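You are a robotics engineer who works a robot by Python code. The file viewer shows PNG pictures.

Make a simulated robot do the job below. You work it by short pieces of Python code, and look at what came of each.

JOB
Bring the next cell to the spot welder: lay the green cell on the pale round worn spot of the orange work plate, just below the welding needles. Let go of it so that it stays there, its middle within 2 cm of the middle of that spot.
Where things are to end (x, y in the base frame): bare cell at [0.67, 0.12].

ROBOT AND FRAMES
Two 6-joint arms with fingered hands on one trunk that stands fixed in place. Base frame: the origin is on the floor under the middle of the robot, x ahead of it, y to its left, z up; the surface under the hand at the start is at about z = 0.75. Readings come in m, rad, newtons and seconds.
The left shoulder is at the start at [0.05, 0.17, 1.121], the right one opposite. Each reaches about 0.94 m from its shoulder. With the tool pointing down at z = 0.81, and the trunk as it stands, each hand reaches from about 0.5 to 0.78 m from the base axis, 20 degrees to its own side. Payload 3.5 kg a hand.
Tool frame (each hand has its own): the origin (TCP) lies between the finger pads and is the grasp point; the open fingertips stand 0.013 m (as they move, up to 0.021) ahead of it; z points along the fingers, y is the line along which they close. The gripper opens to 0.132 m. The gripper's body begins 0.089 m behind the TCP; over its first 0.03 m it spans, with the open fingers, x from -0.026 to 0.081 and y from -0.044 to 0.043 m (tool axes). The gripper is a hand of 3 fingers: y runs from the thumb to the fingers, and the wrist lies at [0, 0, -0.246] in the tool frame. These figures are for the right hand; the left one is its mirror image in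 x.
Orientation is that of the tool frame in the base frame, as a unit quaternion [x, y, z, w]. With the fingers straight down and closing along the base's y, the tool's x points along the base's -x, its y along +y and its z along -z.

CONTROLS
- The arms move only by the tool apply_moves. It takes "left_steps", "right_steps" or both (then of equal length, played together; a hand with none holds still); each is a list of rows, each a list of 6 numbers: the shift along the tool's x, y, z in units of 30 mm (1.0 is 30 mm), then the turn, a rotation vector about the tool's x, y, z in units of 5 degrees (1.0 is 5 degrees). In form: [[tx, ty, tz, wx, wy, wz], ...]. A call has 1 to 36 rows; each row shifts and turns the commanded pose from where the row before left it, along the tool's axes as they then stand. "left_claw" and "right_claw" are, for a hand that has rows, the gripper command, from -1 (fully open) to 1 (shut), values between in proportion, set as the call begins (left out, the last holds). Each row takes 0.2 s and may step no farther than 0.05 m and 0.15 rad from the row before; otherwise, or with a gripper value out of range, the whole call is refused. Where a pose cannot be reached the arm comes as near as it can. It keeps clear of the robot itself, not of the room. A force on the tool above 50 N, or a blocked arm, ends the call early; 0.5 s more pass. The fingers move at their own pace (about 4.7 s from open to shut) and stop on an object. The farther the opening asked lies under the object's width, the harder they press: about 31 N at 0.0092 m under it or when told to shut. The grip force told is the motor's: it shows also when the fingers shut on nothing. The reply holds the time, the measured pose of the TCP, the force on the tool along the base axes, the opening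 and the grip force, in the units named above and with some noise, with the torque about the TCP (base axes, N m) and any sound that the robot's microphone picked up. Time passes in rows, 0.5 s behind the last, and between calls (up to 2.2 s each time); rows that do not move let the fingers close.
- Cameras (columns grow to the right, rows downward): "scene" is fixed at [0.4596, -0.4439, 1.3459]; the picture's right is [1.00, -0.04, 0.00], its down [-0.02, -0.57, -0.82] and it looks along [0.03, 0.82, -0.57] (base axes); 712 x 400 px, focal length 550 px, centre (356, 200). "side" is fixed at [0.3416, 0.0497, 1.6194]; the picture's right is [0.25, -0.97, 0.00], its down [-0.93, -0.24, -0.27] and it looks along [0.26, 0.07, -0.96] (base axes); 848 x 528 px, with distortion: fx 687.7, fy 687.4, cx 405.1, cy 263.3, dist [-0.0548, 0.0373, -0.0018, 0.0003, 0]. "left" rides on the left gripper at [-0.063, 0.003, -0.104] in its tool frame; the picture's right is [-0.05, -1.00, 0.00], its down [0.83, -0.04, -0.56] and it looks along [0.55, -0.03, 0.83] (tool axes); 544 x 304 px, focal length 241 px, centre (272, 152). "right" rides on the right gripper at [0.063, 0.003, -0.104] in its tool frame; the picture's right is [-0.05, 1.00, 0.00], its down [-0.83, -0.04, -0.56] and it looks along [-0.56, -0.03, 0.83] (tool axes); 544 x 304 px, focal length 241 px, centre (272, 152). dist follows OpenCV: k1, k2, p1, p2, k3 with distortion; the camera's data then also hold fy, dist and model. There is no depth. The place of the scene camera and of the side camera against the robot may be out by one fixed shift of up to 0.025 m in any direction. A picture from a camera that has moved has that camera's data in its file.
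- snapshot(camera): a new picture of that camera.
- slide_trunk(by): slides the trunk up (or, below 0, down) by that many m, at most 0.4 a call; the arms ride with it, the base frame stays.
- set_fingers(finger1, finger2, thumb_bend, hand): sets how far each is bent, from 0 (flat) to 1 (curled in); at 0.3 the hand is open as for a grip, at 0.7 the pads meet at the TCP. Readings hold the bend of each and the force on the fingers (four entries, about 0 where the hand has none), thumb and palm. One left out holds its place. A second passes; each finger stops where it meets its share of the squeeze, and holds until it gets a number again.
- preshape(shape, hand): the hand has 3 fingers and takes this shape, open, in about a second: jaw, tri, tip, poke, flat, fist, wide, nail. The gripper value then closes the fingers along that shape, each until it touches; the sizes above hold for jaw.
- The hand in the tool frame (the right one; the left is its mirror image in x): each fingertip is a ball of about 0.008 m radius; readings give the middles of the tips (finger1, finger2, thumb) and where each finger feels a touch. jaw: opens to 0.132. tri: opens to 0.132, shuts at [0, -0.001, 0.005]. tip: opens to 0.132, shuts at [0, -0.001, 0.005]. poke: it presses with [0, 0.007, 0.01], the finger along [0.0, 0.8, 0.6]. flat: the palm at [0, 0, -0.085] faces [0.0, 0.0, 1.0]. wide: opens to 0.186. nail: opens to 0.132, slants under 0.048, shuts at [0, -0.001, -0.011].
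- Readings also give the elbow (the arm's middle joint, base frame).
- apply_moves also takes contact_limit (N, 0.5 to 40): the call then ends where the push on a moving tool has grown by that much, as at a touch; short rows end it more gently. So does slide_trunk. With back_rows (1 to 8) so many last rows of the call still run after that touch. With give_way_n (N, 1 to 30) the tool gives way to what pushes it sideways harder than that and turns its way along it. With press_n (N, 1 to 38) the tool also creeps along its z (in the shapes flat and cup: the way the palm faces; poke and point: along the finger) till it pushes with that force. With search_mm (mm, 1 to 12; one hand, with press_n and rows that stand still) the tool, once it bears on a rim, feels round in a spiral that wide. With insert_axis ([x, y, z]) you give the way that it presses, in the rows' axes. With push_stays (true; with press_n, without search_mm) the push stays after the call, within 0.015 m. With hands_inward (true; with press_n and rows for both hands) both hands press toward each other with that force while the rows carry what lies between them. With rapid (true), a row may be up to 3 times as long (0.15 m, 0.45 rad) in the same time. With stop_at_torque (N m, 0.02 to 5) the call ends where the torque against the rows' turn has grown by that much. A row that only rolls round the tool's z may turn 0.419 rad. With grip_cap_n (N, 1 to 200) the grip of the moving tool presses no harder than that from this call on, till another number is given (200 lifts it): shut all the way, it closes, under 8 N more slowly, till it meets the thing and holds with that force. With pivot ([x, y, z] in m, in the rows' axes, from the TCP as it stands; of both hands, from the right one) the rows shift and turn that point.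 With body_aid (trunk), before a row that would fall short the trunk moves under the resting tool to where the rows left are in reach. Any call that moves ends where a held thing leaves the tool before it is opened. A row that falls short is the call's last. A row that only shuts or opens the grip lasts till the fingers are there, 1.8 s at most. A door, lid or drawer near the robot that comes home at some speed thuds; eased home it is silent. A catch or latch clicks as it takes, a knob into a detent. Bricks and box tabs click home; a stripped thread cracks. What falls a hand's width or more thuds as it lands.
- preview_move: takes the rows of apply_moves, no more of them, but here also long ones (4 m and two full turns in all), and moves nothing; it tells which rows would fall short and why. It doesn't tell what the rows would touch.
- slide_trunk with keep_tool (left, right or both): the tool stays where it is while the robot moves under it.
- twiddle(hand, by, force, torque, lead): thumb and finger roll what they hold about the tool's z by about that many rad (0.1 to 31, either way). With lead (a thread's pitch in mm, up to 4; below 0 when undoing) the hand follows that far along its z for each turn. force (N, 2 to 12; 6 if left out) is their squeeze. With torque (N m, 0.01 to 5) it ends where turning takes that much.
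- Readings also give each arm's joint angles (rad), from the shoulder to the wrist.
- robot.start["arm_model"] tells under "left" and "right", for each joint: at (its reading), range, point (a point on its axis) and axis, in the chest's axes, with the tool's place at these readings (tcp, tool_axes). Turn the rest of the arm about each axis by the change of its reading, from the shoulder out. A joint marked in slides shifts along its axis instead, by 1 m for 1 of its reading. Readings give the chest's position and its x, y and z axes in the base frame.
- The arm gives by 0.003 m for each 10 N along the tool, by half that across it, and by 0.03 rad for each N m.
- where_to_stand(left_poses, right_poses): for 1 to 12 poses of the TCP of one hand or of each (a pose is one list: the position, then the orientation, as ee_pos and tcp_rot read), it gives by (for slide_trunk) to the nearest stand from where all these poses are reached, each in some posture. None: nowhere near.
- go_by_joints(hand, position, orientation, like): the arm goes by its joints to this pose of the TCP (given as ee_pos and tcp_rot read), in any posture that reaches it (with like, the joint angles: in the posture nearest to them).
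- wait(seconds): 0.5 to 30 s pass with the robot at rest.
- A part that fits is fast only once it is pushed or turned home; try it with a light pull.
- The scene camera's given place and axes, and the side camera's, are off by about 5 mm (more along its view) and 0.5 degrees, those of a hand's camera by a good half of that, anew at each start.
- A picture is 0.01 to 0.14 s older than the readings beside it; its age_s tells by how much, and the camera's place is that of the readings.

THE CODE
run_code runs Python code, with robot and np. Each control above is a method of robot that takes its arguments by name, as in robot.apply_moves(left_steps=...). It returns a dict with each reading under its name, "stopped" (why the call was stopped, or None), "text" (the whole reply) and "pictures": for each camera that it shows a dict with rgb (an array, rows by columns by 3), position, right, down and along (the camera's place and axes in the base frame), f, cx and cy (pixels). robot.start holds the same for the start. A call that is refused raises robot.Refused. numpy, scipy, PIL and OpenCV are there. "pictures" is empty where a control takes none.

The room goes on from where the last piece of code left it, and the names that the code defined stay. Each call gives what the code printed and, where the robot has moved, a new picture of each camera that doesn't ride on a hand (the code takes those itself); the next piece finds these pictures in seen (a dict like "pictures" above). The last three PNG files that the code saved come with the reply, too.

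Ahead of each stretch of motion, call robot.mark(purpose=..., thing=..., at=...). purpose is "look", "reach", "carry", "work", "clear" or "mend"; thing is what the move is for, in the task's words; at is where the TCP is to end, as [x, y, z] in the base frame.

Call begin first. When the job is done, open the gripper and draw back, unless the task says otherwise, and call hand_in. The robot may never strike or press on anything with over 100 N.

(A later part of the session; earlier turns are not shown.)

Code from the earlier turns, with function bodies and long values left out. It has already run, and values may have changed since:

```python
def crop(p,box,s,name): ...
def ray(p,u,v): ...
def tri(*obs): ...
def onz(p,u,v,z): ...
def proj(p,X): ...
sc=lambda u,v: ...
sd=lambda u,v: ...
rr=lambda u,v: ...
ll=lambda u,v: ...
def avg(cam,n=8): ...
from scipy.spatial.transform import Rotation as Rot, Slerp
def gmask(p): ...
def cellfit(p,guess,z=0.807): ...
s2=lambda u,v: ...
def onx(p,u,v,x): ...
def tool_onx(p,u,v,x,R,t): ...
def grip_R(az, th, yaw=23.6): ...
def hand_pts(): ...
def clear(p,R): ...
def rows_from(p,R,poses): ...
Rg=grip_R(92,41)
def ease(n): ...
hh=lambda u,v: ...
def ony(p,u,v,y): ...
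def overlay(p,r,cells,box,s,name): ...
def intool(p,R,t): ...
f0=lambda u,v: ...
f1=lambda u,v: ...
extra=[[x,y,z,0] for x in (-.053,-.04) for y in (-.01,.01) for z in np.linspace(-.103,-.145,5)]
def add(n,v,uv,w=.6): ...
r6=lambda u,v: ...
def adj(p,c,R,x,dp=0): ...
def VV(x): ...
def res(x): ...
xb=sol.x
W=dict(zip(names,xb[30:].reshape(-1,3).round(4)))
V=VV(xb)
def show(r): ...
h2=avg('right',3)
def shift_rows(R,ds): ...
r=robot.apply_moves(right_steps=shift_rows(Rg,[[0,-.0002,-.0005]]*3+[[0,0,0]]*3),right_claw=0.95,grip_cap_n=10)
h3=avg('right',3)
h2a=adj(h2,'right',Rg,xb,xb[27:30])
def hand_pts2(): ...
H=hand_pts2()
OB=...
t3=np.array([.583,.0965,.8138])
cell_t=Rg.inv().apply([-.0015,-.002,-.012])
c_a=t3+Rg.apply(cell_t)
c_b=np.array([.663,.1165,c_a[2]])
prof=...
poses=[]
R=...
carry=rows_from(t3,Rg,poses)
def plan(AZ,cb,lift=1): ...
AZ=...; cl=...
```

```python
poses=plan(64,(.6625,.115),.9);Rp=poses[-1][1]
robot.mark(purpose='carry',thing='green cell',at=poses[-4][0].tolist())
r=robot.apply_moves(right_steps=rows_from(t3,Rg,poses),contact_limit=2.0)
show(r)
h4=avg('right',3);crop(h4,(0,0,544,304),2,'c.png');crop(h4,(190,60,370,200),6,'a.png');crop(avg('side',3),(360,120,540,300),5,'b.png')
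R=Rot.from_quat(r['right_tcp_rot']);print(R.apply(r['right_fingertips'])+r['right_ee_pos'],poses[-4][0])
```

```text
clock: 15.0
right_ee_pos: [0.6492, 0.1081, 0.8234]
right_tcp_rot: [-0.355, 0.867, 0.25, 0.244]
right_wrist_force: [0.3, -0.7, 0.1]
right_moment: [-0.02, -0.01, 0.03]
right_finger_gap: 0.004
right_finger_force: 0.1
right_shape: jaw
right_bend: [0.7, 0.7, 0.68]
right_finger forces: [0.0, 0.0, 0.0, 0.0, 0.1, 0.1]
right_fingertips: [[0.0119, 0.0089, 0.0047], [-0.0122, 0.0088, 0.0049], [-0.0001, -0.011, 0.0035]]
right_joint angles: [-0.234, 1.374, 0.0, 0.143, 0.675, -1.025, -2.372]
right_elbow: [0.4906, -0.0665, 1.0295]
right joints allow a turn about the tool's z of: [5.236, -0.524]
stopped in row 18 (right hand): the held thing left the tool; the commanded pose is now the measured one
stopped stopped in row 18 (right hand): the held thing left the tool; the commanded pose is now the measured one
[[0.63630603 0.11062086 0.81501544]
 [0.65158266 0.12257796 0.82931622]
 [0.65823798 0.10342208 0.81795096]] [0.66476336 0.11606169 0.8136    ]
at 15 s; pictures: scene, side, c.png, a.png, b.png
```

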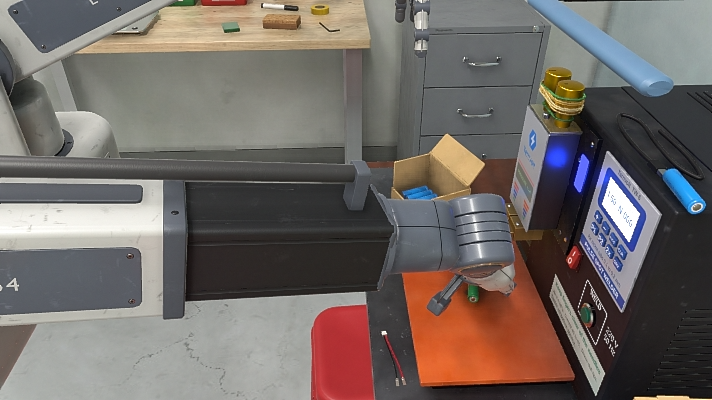

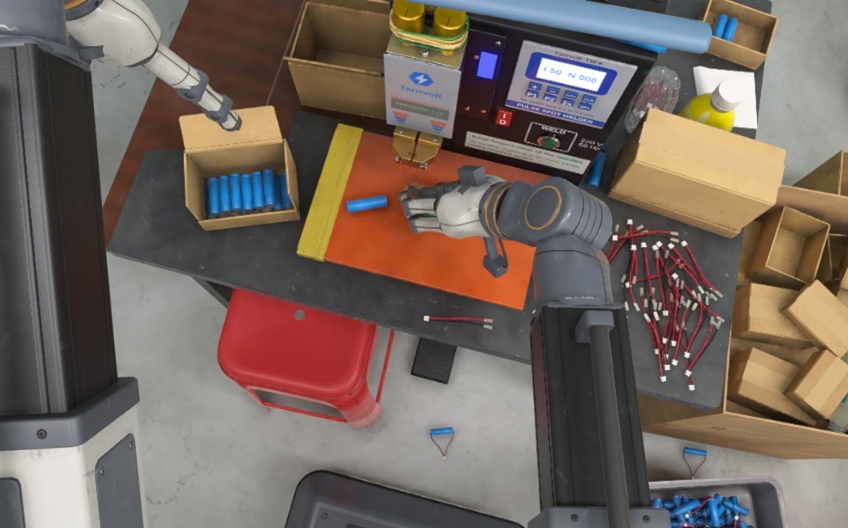

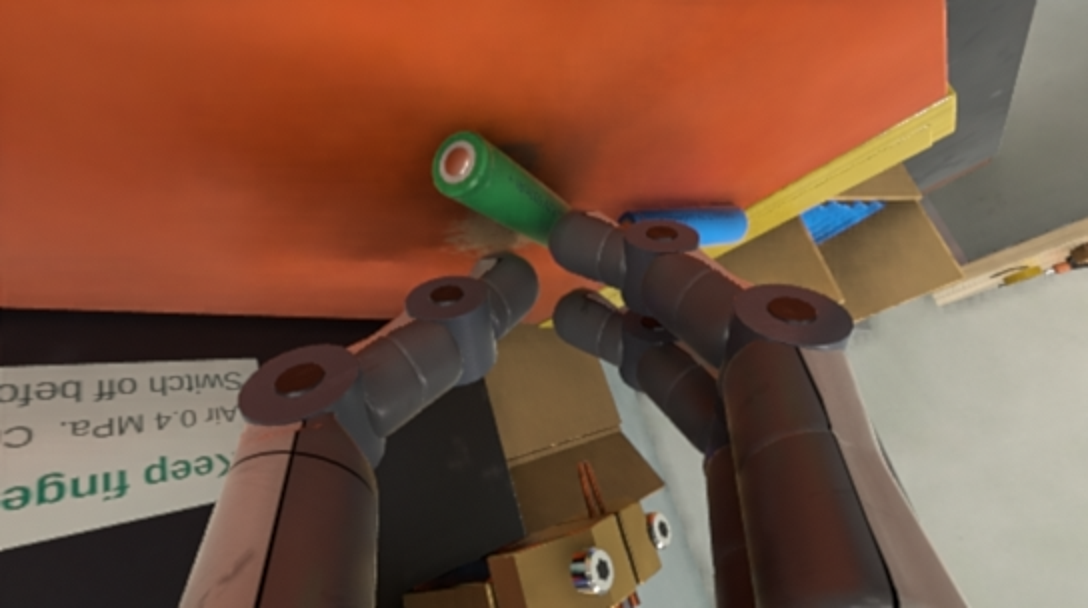

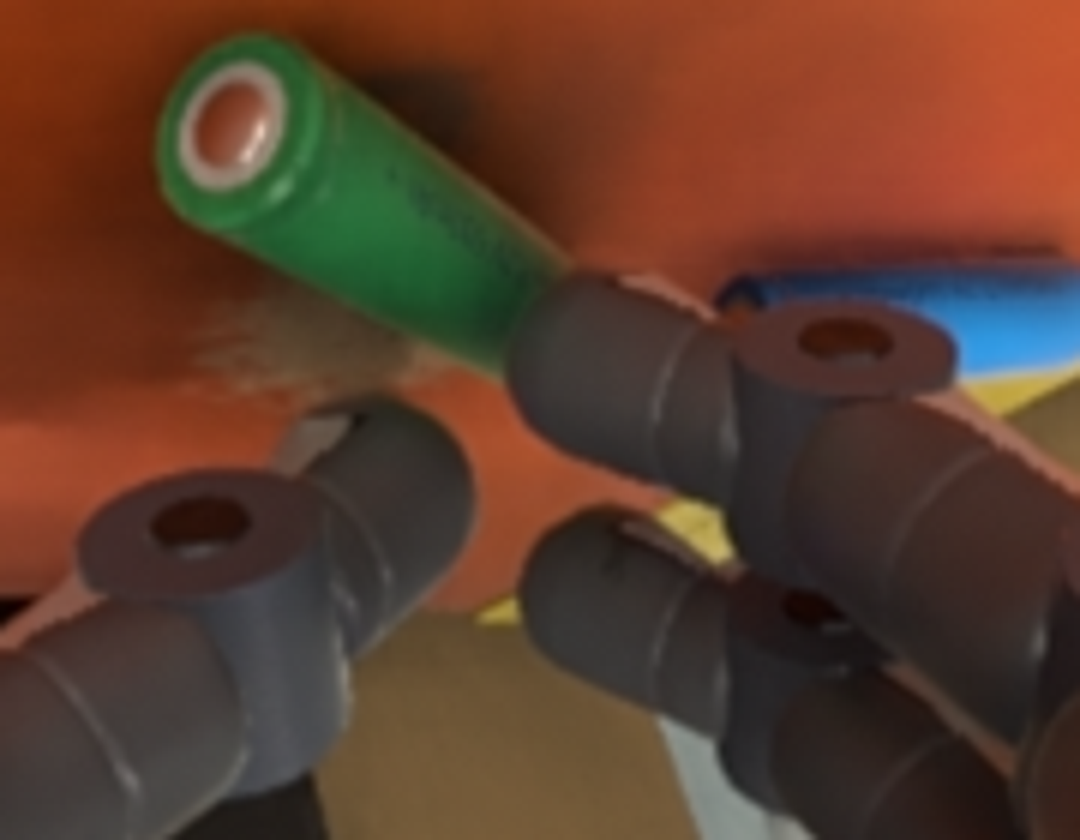

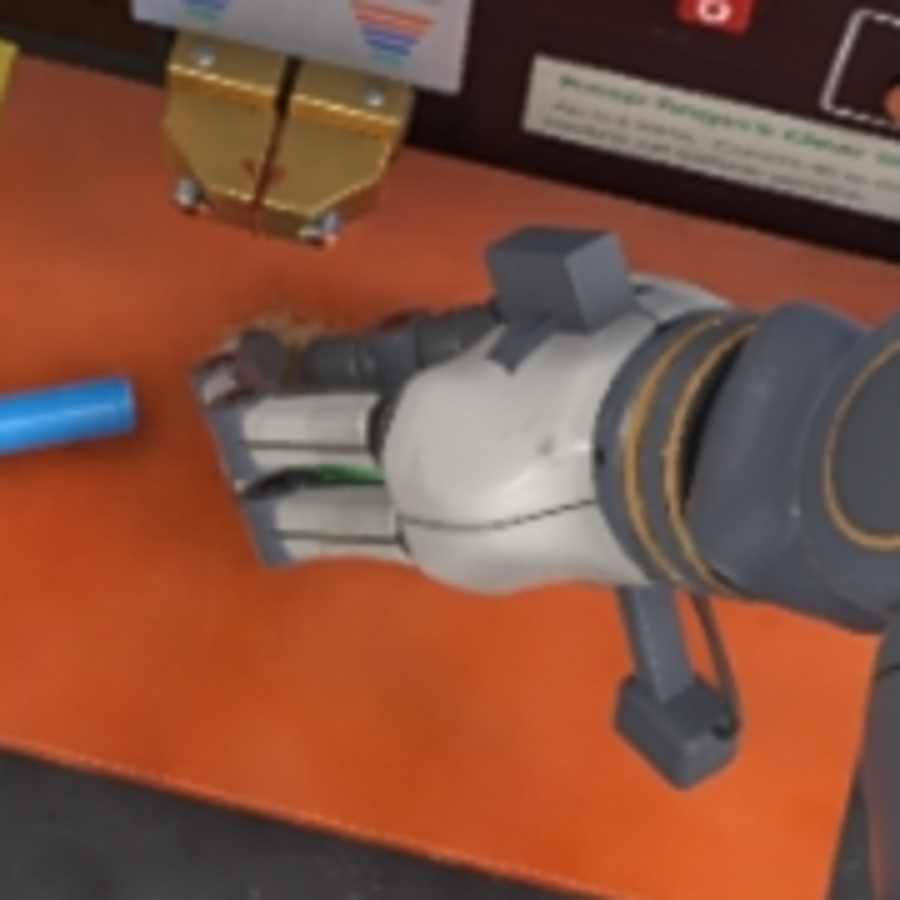

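```python
r4=r;R4=Rot.from_quat(r['right_tcp_rot']);t4=np.array(r['right_ee_pos'])
h4a=adj(h4,'right',R4,xb,xb[27:30]);s4=adj(avg('scene',4),'scene',None,xb);d4=adj(avg('side',4),'side',None,xb)
e=onz(h4a,190+236/6,60+127/6,.8017);print('near end',e)
# axis from the two silhouette edges
def edge_n(p,a,b):
    o,d1=ray(p,*a);_,d2=ray(p,*b);n=np.cross(d1,d2);return n/np.linalg.norm(n)
c6=lambda u,v:(190+u/6,60+v/6)
for a,b in [(c6(320,60),c6(565,268)),(c6(225,236),c6(500,372))]:
    n=edge_n(h4a,a,b);d=np.cross(n,[0,0,1]);print(np.degrees(np.arctan2(d[1],d[0]))%180)
az=88;cc=e+.025*np.array([np.cos(np.radians(az)),np.sin(np.radians(az)),0]);print(cc)
overlay(h4a,r,[(cc,az)],(190,50,370,200),5,'a.png');overlay(s4,r,[(cc,az)],(440,260,520,320),10,'b.png');overlay(d4,r,[(cc,az)],(380,170,470,250),10,'c.png')
print(R4.inv().apply(h4['position']-t4), [np.degrees((grip_R(a,41).inv()*R4).magnitude()).round(2) for a in (66,67,68,69)])
```

```text
near end [0.6368 0.0758 0.8017]
74.61290876235475
78.36817381023872
[0.63767249 0.10078477 0.8017    ]
[ 0.06144424  0.00273396 -0.10359055] [np.float64(2.1), np.float64(1.1), np.float64(0.18), np.float64(0.92)]
at 15 s; pictures: a.png, b.png, c.png
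```

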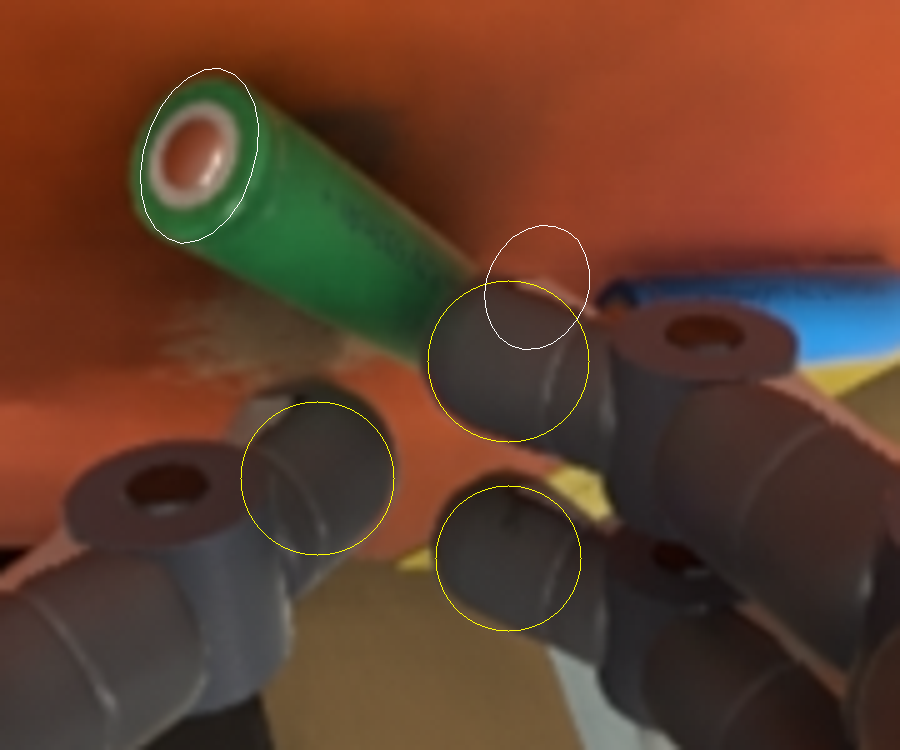

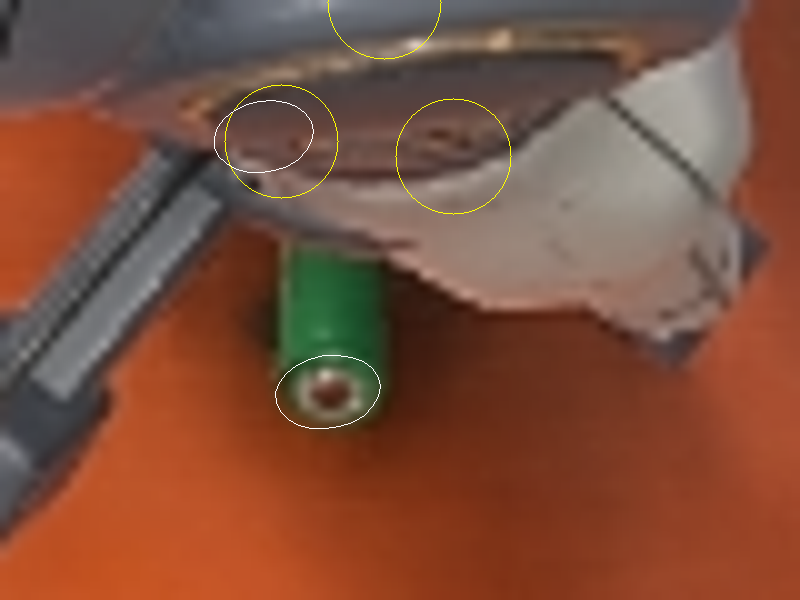

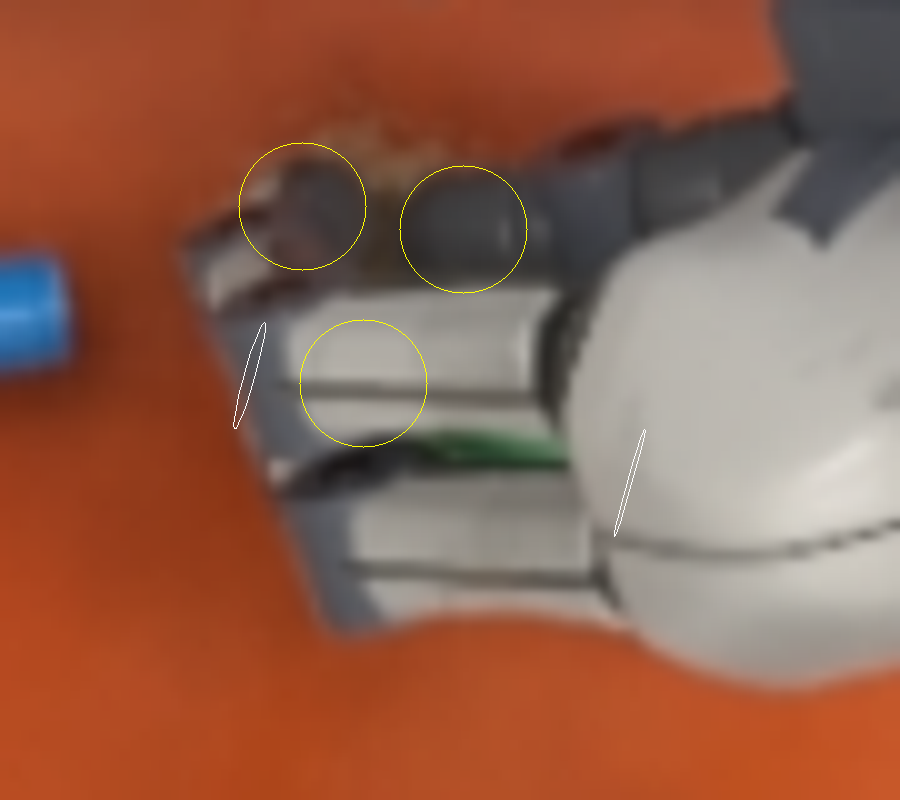

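```python
def grip2(az): 
    h=np.array([np.cos(np.radians(az)),np.sin(np.radians(az)),0]);return Rot.from_rotvec(h*np.radians(1.5))*grip_R(az,49)
PIN2=np.array([.006,-.0007,.004])
cc=np.array([.6431,.1000,.8048]);Rg2=grip2(75)
print(clear(cc-Rg2.apply(PIN2),Rg2),clear(np.array([.6625,.1165,.808])-grip2(68).apply(PIN2),grip2(68)))
Wp=Rg2.apply(H[:,:3])+cc-Rg2.apply(PIN2);print('lowest body point',(Wp[108:,2]-H[108:,3]).min())
a=t4+R4.apply(PIN2);sl=Slerp([0,1],Rot.concatenate([R4,Rg2]))
poses=[]
for s,z in [(.12,.8175),(.38,.8178),(.68,.817),(.9,.8153),(1,.813),(1,.811),(1,.8095),(1,.8083),(1,.8073),(1,.8065),(1,.8057),(1,.8049),(1,.8041),(1,.8033)]:
    q=a+(cc-a)*s;q[2]=z;poses.append((q-sl(s).apply(PIN2),sl(s)))
rows=rows_from(t4,R4,poses)
pv=robot.preview_move(right_steps=rows)['text'];print(pv)
if pv.startswith('every') and min(clear(cc-Rg2.apply(PIN2),Rg2).values())>.008 and (Wp[108:,2]-H[108:,3]).min()>.803:
    robot.mark(purpose='mend',thing='green cell',at=(cc-Rg2.apply(PIN2)).tolist())
    r=robot.apply_moves(right_steps=rows,right_claw=0.76,contact_limit=2.5)
    show(r)
    h5=avg('right',3);crop(h5,(190,60,370,200),6,'a.png')
    R=Rot.from_quat(r['right_tcp_rot']);print(R.apply(r['right_fingertips'])+r['right_ee_pos'])
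```

```text
{'brass': 0.0317, 'brass2': 0.0428, 'needle': 0.0307, 'head': 0.0455, 'front': 0.0424, 'blue': 0.0223} {'brass': 0.0137, 'brass2': 0.025, 'needle': 0.0094, 'head': 0.0274, 'front': 0.028, 'blue': 0.0111}
lowest body point 0.8084348660764863
every row is in reach
right fingertips at the last pose, as now bent (base frame): [[0.632, 0.103, 0.801], [0.646, 0.114, 0.818], [0.655, 0.098, 0.804]]
clock: 18.2
right_ee_pos: [0.6451, 0.0995, 0.8129]
right_tcp_rot: [-0.39, 0.822, 0.323, 0.26]
right_wrist_force: [0.0, -0.4, 2.9]
right_moment: [-0.03, -0.06, 0.01]
right_finger_gap: 0.0152
right_finger_force: 0.1
right_shape: jaw
right_bend: [0.65, 0.65, 0.66]
right_finger forces: [0.0, 0.1, 0.0, 0.1, 2.5, 0.0]
right_fingertips: [[0.0121, 0.0156, 0.0048], [-0.0129, 0.0156, 0.0049], [0.0, -0.016, 0.0038]]
right_touch: [-, -, [0.0045, -0.0183, 0.0146]]
right_joint angles: [-0.162, 1.316, 0.0, 0.155, 0.89, -1.105, -2.628]
right_elbow: [0.5047, -0.0995, 1.0003]
right joints allow a turn about the tool's z of: [5.585, -0.349]
stopped in row 14 (right hand): the force on the tool changed by as much as was asked; the commanded pose now lies on the row's line, as far along as the tool got
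stopped stopped in row 14 (right hand): the force on the tool changed by as much as was asked; the commanded pose now lies on the row's line, as far along as the tool got
[[0.62653501 0.10489306 0.80664971]
 [0.64056441 0.11679986 0.82357348]
 [0.65871673 0.09449737 0.80515414]]
at 18 s; pictures: scene, side, a.png
```

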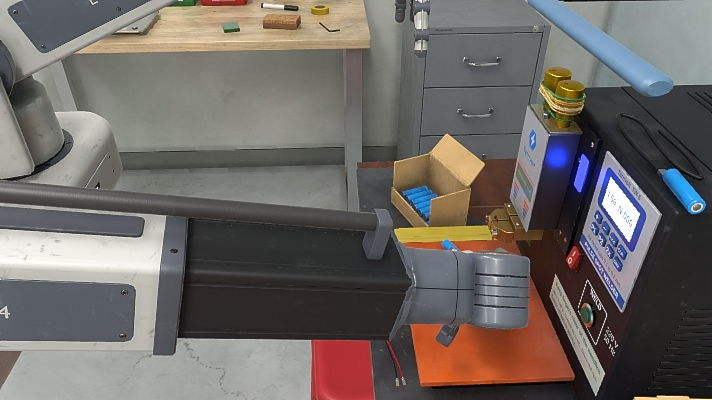

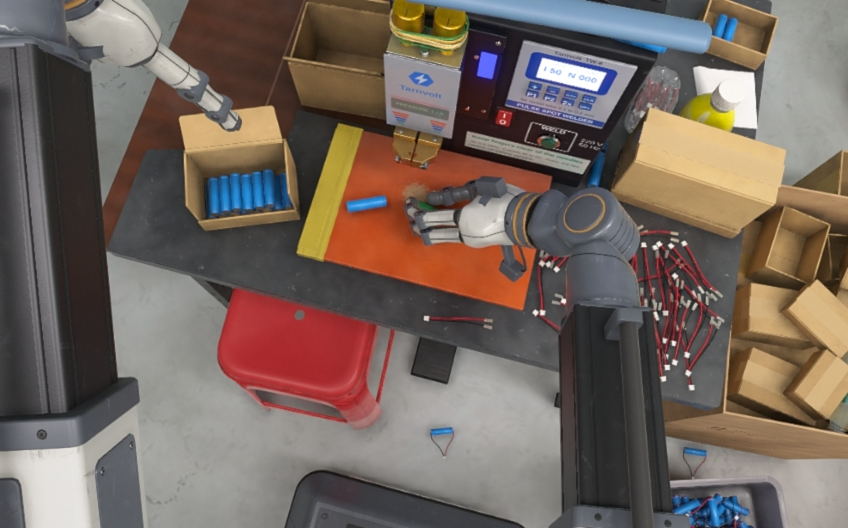

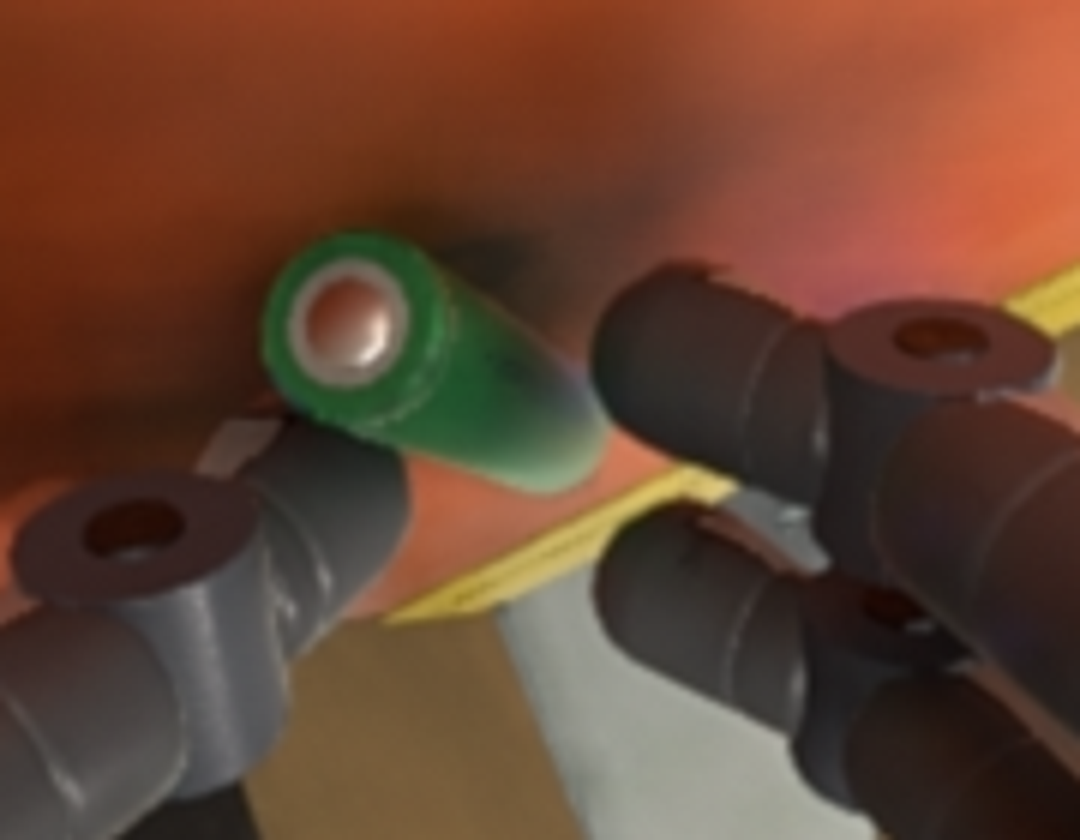

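```python
r5=r
robot.mark(purpose='mend',thing='green cell',at=[.6451,.0995,.8116])
r=robot.apply_moves(right_steps=shift_rows(Rg2,[[0,0,-.0008],[0,0,-.0005],[0,0,0],[0,0,0]]),right_claw=1.0,grip_cap_n=6)
show(r)
h6=avg('right',3);crop(h6,(190,60,370,200),6,'a.png')
R=Rot.from_quat(r['right_tcp_rot']);print(R.apply(r['right_fingertips'])+r['right_ee_pos'])
for t,c in zip(r['right_fingertips'],r.get('right_touch',[])):
    try: print(R.apply(np.array(c,float)-t))
    except Exception as ex: print(c)
```

```text
clock: 19.9
right_ee_pos: [0.6445, 0.1006, 0.8107]
right_tcp_rot: [-0.389, 0.823, 0.322, 0.259]
right_wrist_force: [0.1, 0.0, 0.6]
right_mean force: [0.39, 0.21, 1.04]
right_moment: [-0.02, 0.01, -0.03]
right_finger_gap: 0.0036
right_finger_force: 6.2
right_shape: jaw
right_bend: [0.66, 0.72, 0.69]
right_finger forces: [4.9, 0.0, 0.1, 0.1, 4.8, 0.1]
right_fingertips: [[0.0125, 0.0136, 0.0056], [-0.012, 0.0036, 0.0035], [0.0005, -0.0093, 0.0043]]
right_touch: [[0.0103, 0.008, 0.0067], -, [0.0044, -0.0043, 0.0052]]
right_joint angles: [-0.161, 1.314, 0.0, 0.157, 0.892, -1.105, -2.63]
right_elbow: [0.5039, -0.0966, 1.0006]
right joints allow a turn about the tool's z of: [5.585, -0.349]
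stopped None
[[0.62746544 0.10543649 0.80301871]
 [0.64896371 0.11060999 0.8177061 ]
 [0.65248523 0.09895633 0.80447389]]
[ 0.00595431 -0.00089483 -0.00107493]
[nan nan nan]
[-0.00607497  0.00125948 -0.00159011]
at 20 s; pictures: scene, side, a.png
```

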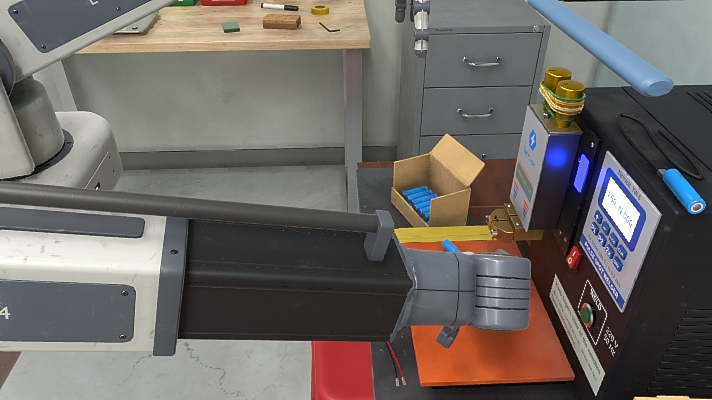

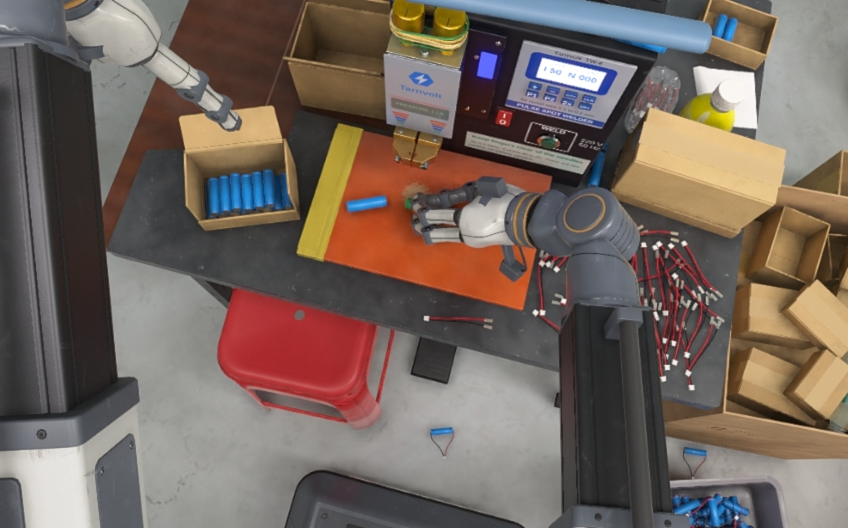

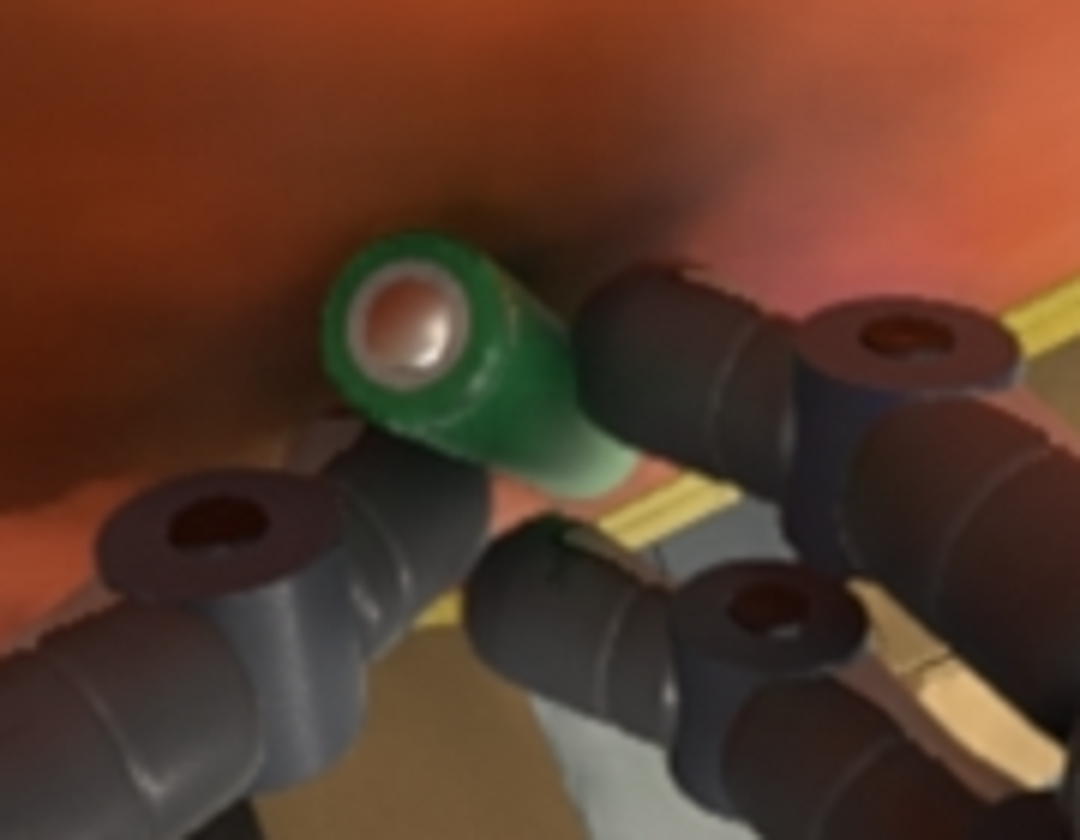

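```python
r6=r;t6=np.array([.6448,.1001,.8111]);c_a=np.array([.6403,.1008,.8017]);cell_t=Rg2.inv().apply(c_a-t6);c_b=np.array([.663,.1165,.8017])
poses=[]
for s,dz in [(0.01,.0025),(.1,.0045),(.25,.0055),(.41,.006),(.57,.006),(.73,.0055),(.87,.0045),(.96,.003),(1,.0018),(1,.001),(1,.0003),(1,-.0003),(1,-.0009),(1,-.0015)]:
    R=grip2(75-6*s);poses.append((c_a+(c_b-c_a)*s+[0,0,dz]-R.apply(cell_t),R))
cl=[clear(*p) for p in poses];print({k:min(c[k] for c in cl) for k in OB});Rp=poses[-1][1]
robot.mark(purpose='carry',thing='green cell',at=poses[-3][0].tolist())
r=robot.apply_moves(right_steps=rows_from(t6,Rg2,poses),contact_limit=2.0)
show(r)
h7=avg('right',3);crop(h7,(0,0,544,304),2,'c.png');crop(h7,(190,60,370,200),6,'a.png');crop(avg('side',3),(360,120,540,300),5,'b.png')
R=Rot.from_quat(r['right_tcp_rot']);print(R.apply(r['right_fingertips'])+r['right_ee_pos'])
```

```text
{'brass': 0.0126, 'brass2': 0.0239, 'needle': 0.0086, 'head': 0.0254, 'front': 0.0246, 'blue': 0.0115}
clock: 23.4
right_ee_pos: [0.668, 0.1158, 0.8124]
right_tcp_rot: [-0.346, 0.842, 0.307, 0.279]
right_wrist_force: [1.1, 0.0, 0.2]
right_moment: [0.01, -0.02, 0.03]
right_finger_gap: 0.0024
right_finger_force: 5.2
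right_shape: jaw
right_bend: [0.67, 0.72, 0.7]
right_finger forces: [4.5, 0.0, 0.0, 0.1, 4.7, 0.0]
right_fingertips: [[0.0118, 0.0131, 0.0062], [-0.012, 0.0036, 0.0035], [-0.0006, -0.0107, 0.0037]]
right_touch: [[0.0098, 0.0084, 0.0067], -, [0.0036, -0.0038, 0.0061]]
right_joint angles: [-0.197, 1.318, 0.0, 0.162, 0.878, -0.997, -2.534]
right_elbow: [0.5072, -0.078, 0.997]
right joints allow a turn about the tool's z of: [5.411, -0.349]
stopped in row 14 (right hand): the force on the tool changed by as much as was asked; the commanded pose now lies on the row's line, as far along as the tool got
stopped stopped in row 14 (right hand): the force on the tool changed by as much as was asked; the commanded pose now lies on the row's line, as far along as the tool got
[[0.65258395 0.1228471  0.80452765]
 [0.67345026 0.12527642 0.81944998]
 [0.677376   0.11254714 0.80691826]]
at 23 s; pictures: scene, side, c.png, a.png, b.png
```

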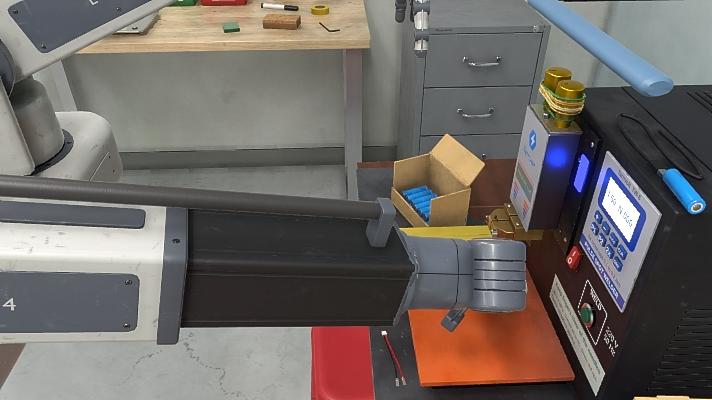

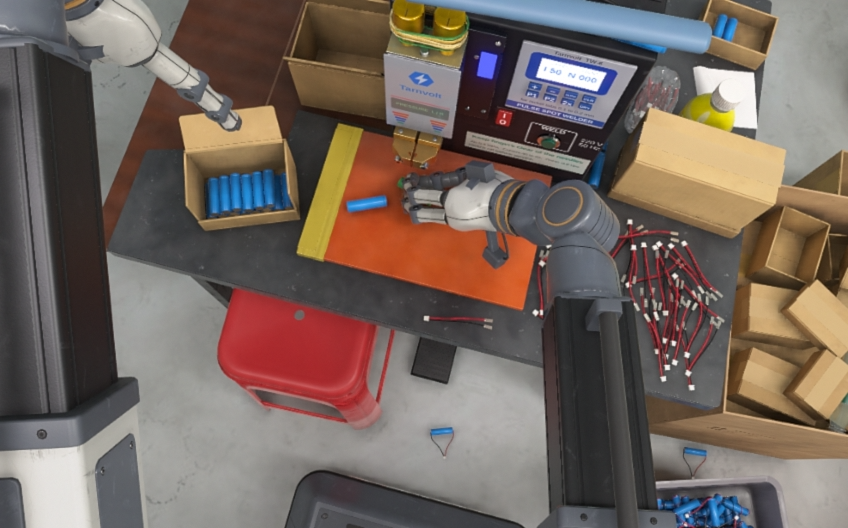

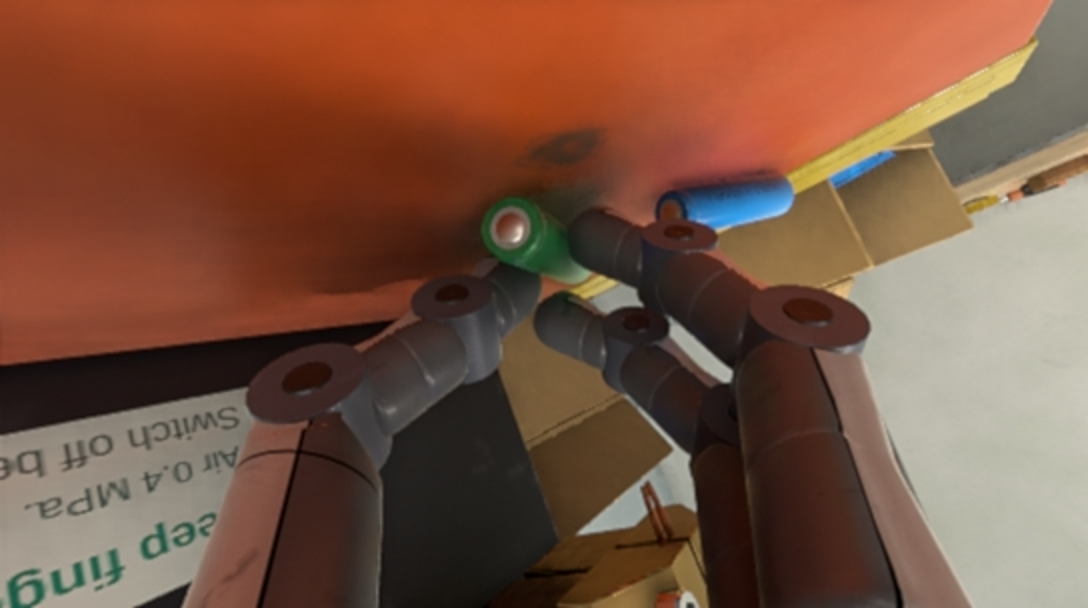

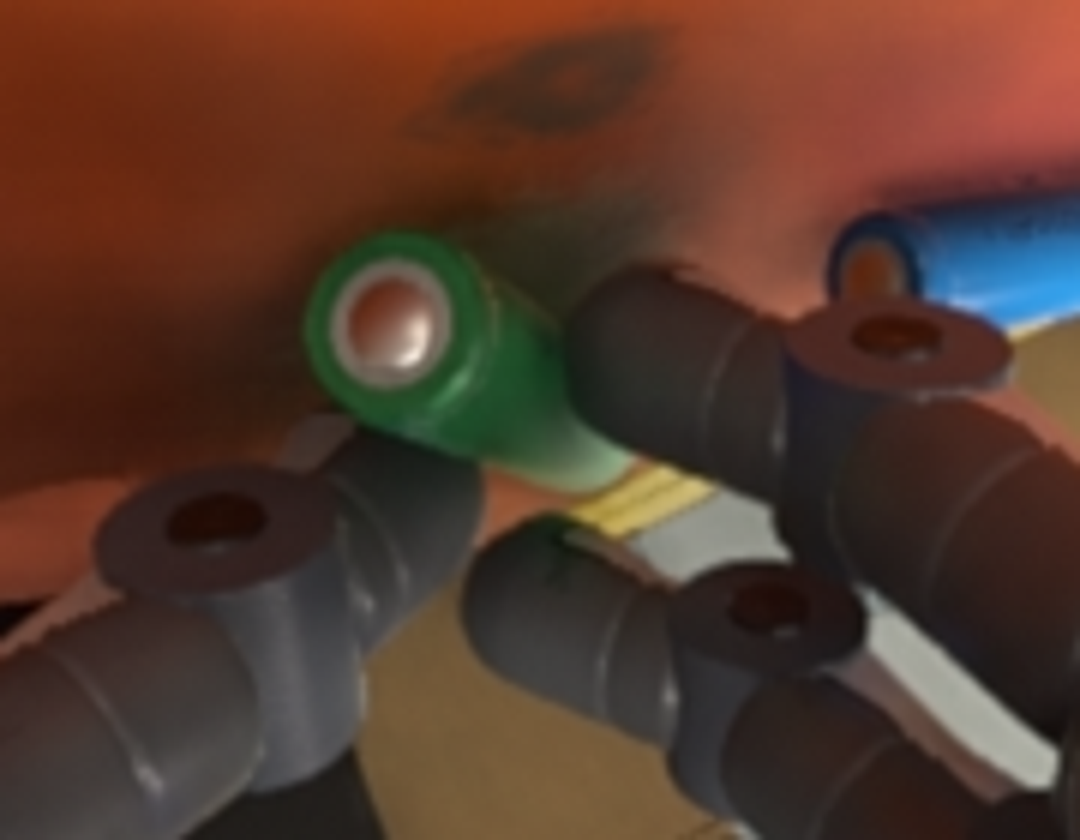

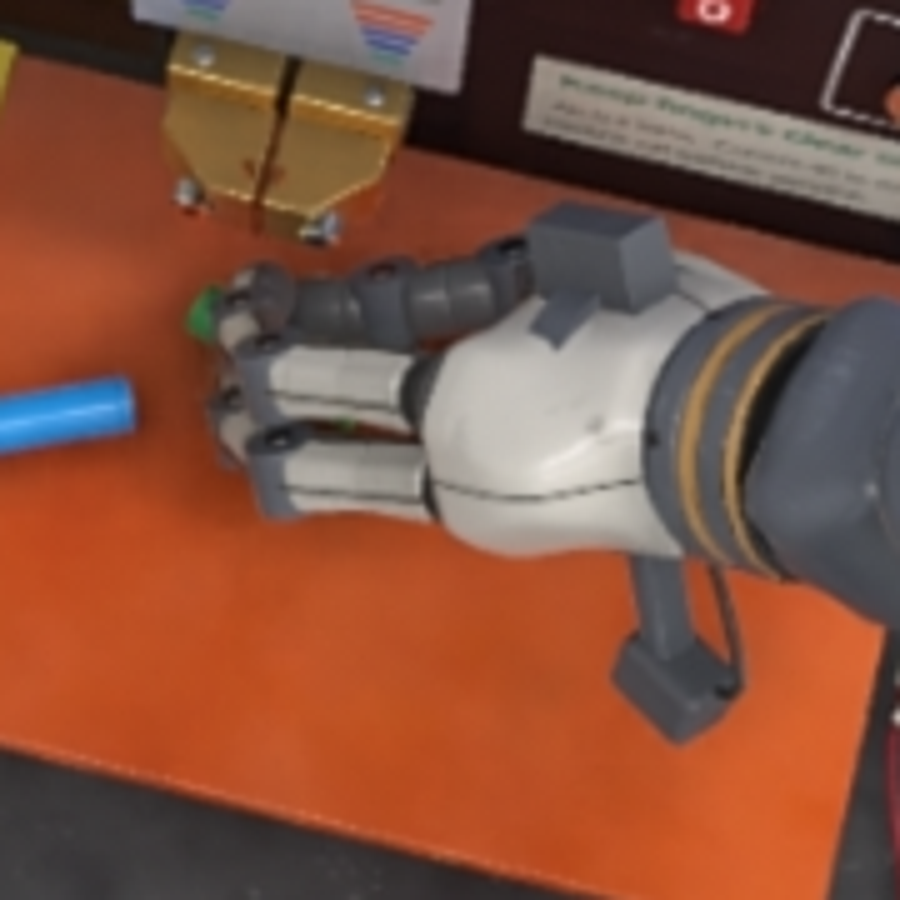

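```python
r7=r;t7=np.array([.6677,.1158,.812]);hd=np.array([np.cos(np.radians(69)),np.sin(np.radians(69)),0]);up=np.array([0,0,1.])
pts=[t7-hd*b+up*z for b,z in [(0,.0012),(.0005,.0035),(.003,.007),(.009,.012),(.018,.019),(.029,.027)]]
a=pts[-1];m=a-hd*.07+up*.052;end=np.array([.56,-.03,.96])
n=16;poses=[(p,Rp) for p in pts];sl=Slerp([0,1],Rot.concatenate([Rp,grip_R(55,30)]))
for i in range(1,n+1):
    t=i/n;s=np.sin(t*np.pi/2);poses.append(((1-s)**2*a+2*s*(1-s)*m+s*s*end,sl(t*t*(3-2*t))))
def hand_open(tipy):
    pts=[]
    for x,s in ((.012,1),(-.012,1),(0,-1)):
        J=np.array([[x,s*.035,-.085],[x,s*(.036+tipy*.25),-.052],[x,s*(.022+tipy*.6),-.022],[x,s*tipy,.006]])
        for i in range(3):
            for t in np.linspace(0,1,6): pts.append([*(J[i]*(1-t)+J[i+1]*t),.0135 if i<2 else .0135-.005*t])
    return np.r_[pts,hand_pts()[54:],extra]
cl=[]
for i,p in enumerate(poses):
    H=hand_open(min(.075,.011+.014*(.2*i+.5)));cl.append(clear(*p))
mins={k:min(c[k] for c in cl) for k in OB};print(mins)
rows=rows_from(t7,Rp,poses);pv=robot.preview_move(right_steps=rows)['text'];print(pv)
if pv.startswith('every') and min(mins.values())>.004:
    robot.mark(purpose='clear',thing='green cell',at=end.tolist())
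    r=robot.apply_moves(right_steps=rows,right_claw=-1)
    show(r)
    d8=avg('side',4);crop(d8,(310,80,560,320),4,'a.png');h8=avg('right',3);crop(h8,(0,0,544,304),2,'b.png')
    print('cell',cellfit(adj(d8,'side',None,xb),[.663,.117,.802],.8017),'spot',W['spot'])
```

```text
{'brass': 0.0132, 'brass2': 0.0254, 'needle': 0.0105, 'head': 0.0249, 'front': 0.0242, 'blue': 0.012}
every row is in reach
right fingertips at the last pose, as now bent (base frame): [[0.546, -0.023, 0.952], [0.569, -0.021, 0.963], [0.567, -0.037, 0.954]]
clock: 28.0
right_ee_pos: [0.5596, -0.0307, 0.959]
right_tcp_rot: [-0.263, 0.93, 0.164, 0.2]
right_wrist_force: [0.7, -0.7, -0.2]
right_moment: [0.01, -0.01, -0.02]
right_finger_gap: 0.1313
right_finger_force: 0.0
right_shape: jaw
right_bend: [0.3, 0.3, 0.27]
right_finger forces: [0.0, 0.1, 0.1, 0.1, 0.1, 0.0]
right_fingertips: [[0.0121, 0.0746, 0.0059], [-0.0119, 0.0743, 0.0053], [0.0, -0.0758, 0.0042]]
right_joint angles: [-0.086, 1.691, 0.0, 0.024, 0.405, -1.356, -2.056]
right_elbow: [0.3921, -0.1422, 1.1622]
right joints allow a turn about the tool's z of: [5.061, -0.873]
stopped None
cell ((659.6453247070312, 119.29815673828125), (51.365150451660156, 16.031925201416016), 67.06834411621094) spot [0.6618 0.1168 0.7943]
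at 28 s; pictures: scene, side, a.png, b.png
```

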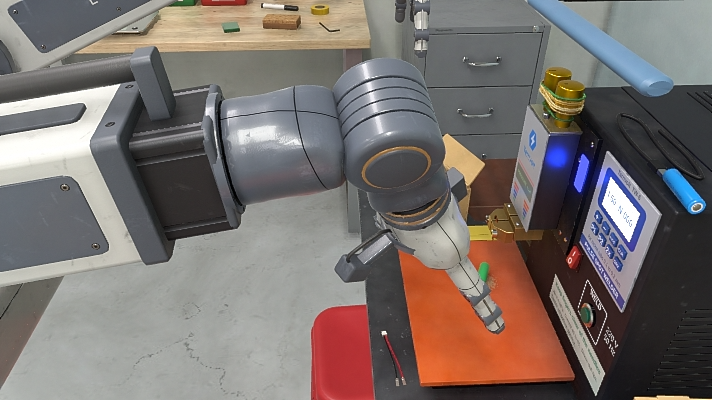

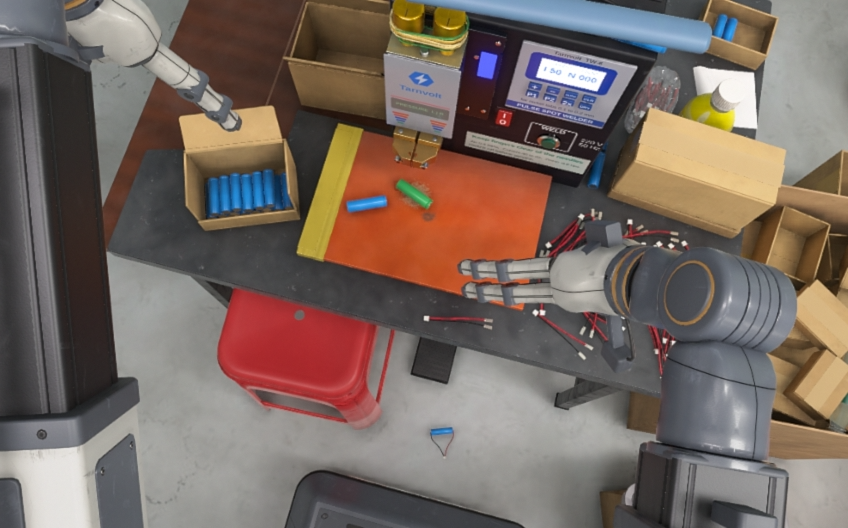

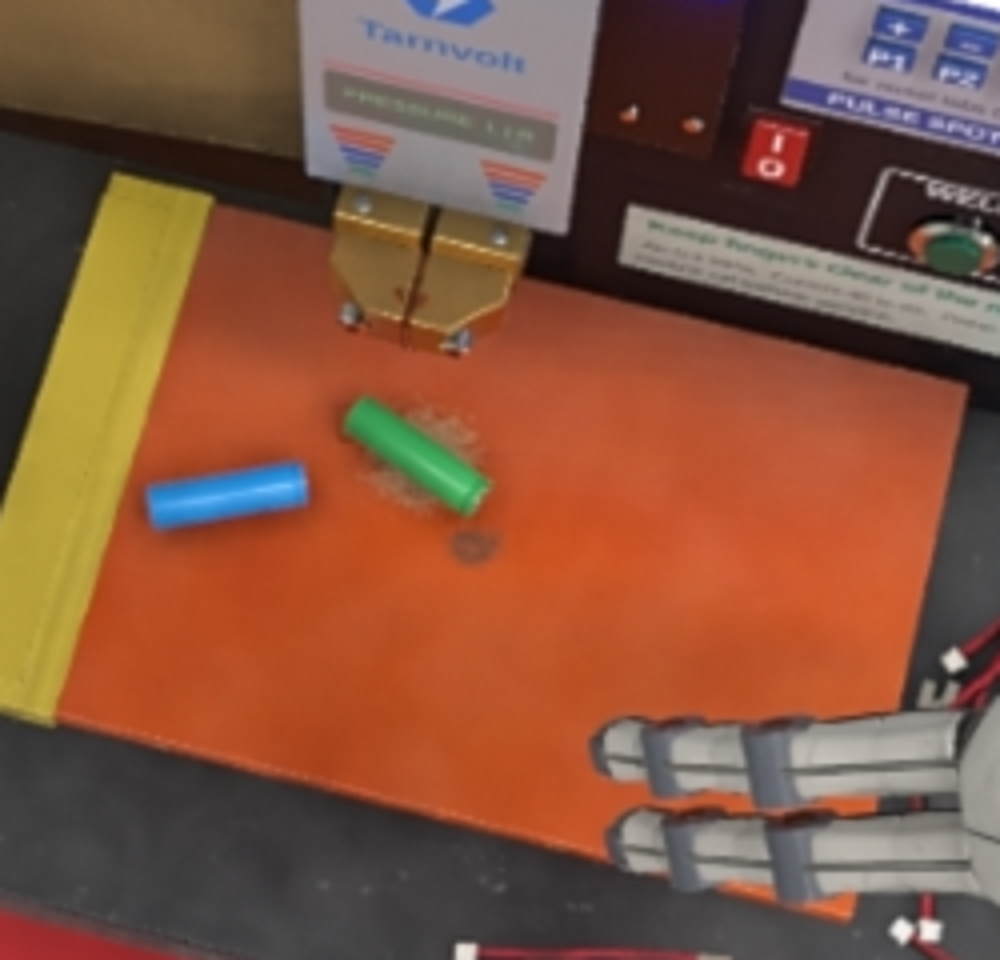

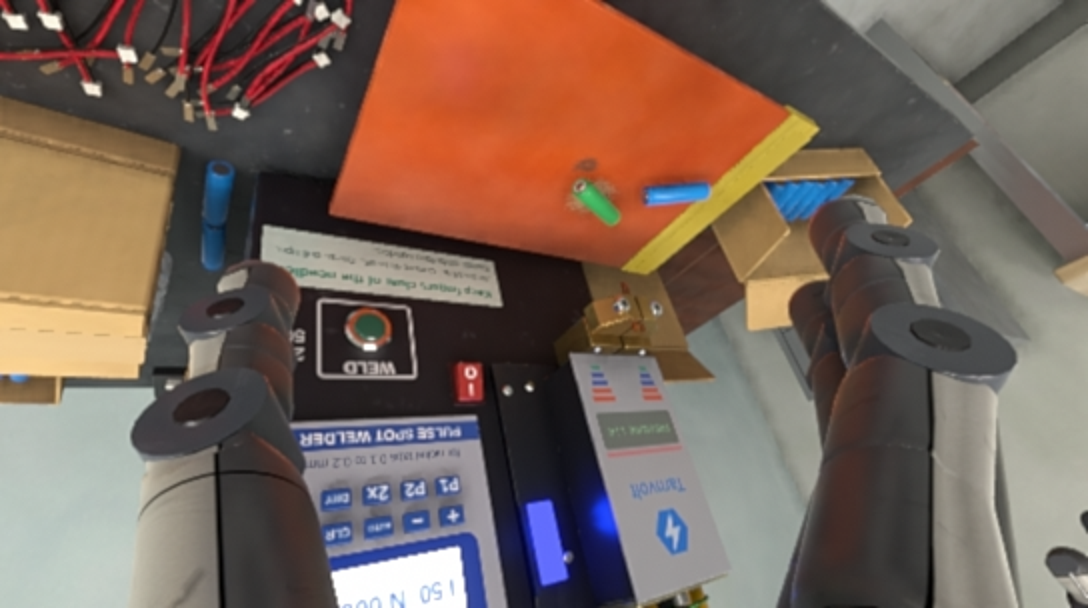

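```python
d9=avg('side',4);c=cellfit(adj(d9,'side',None,xb),[.663,.117,.802],.8017)
xy=np.array(c[0])/1000;print(xy,np.linalg.norm(xy-W['spot'][:2]),np.linalg.norm(xy-[.67,.12]))
```

```text
[0.65964185 0.11928999] 0.0032951019004132014 0.010382459726462087
at 28 s; pictures: none, as the robot has not moved
```

Request:
hand_in()

```text
Handed in.
```

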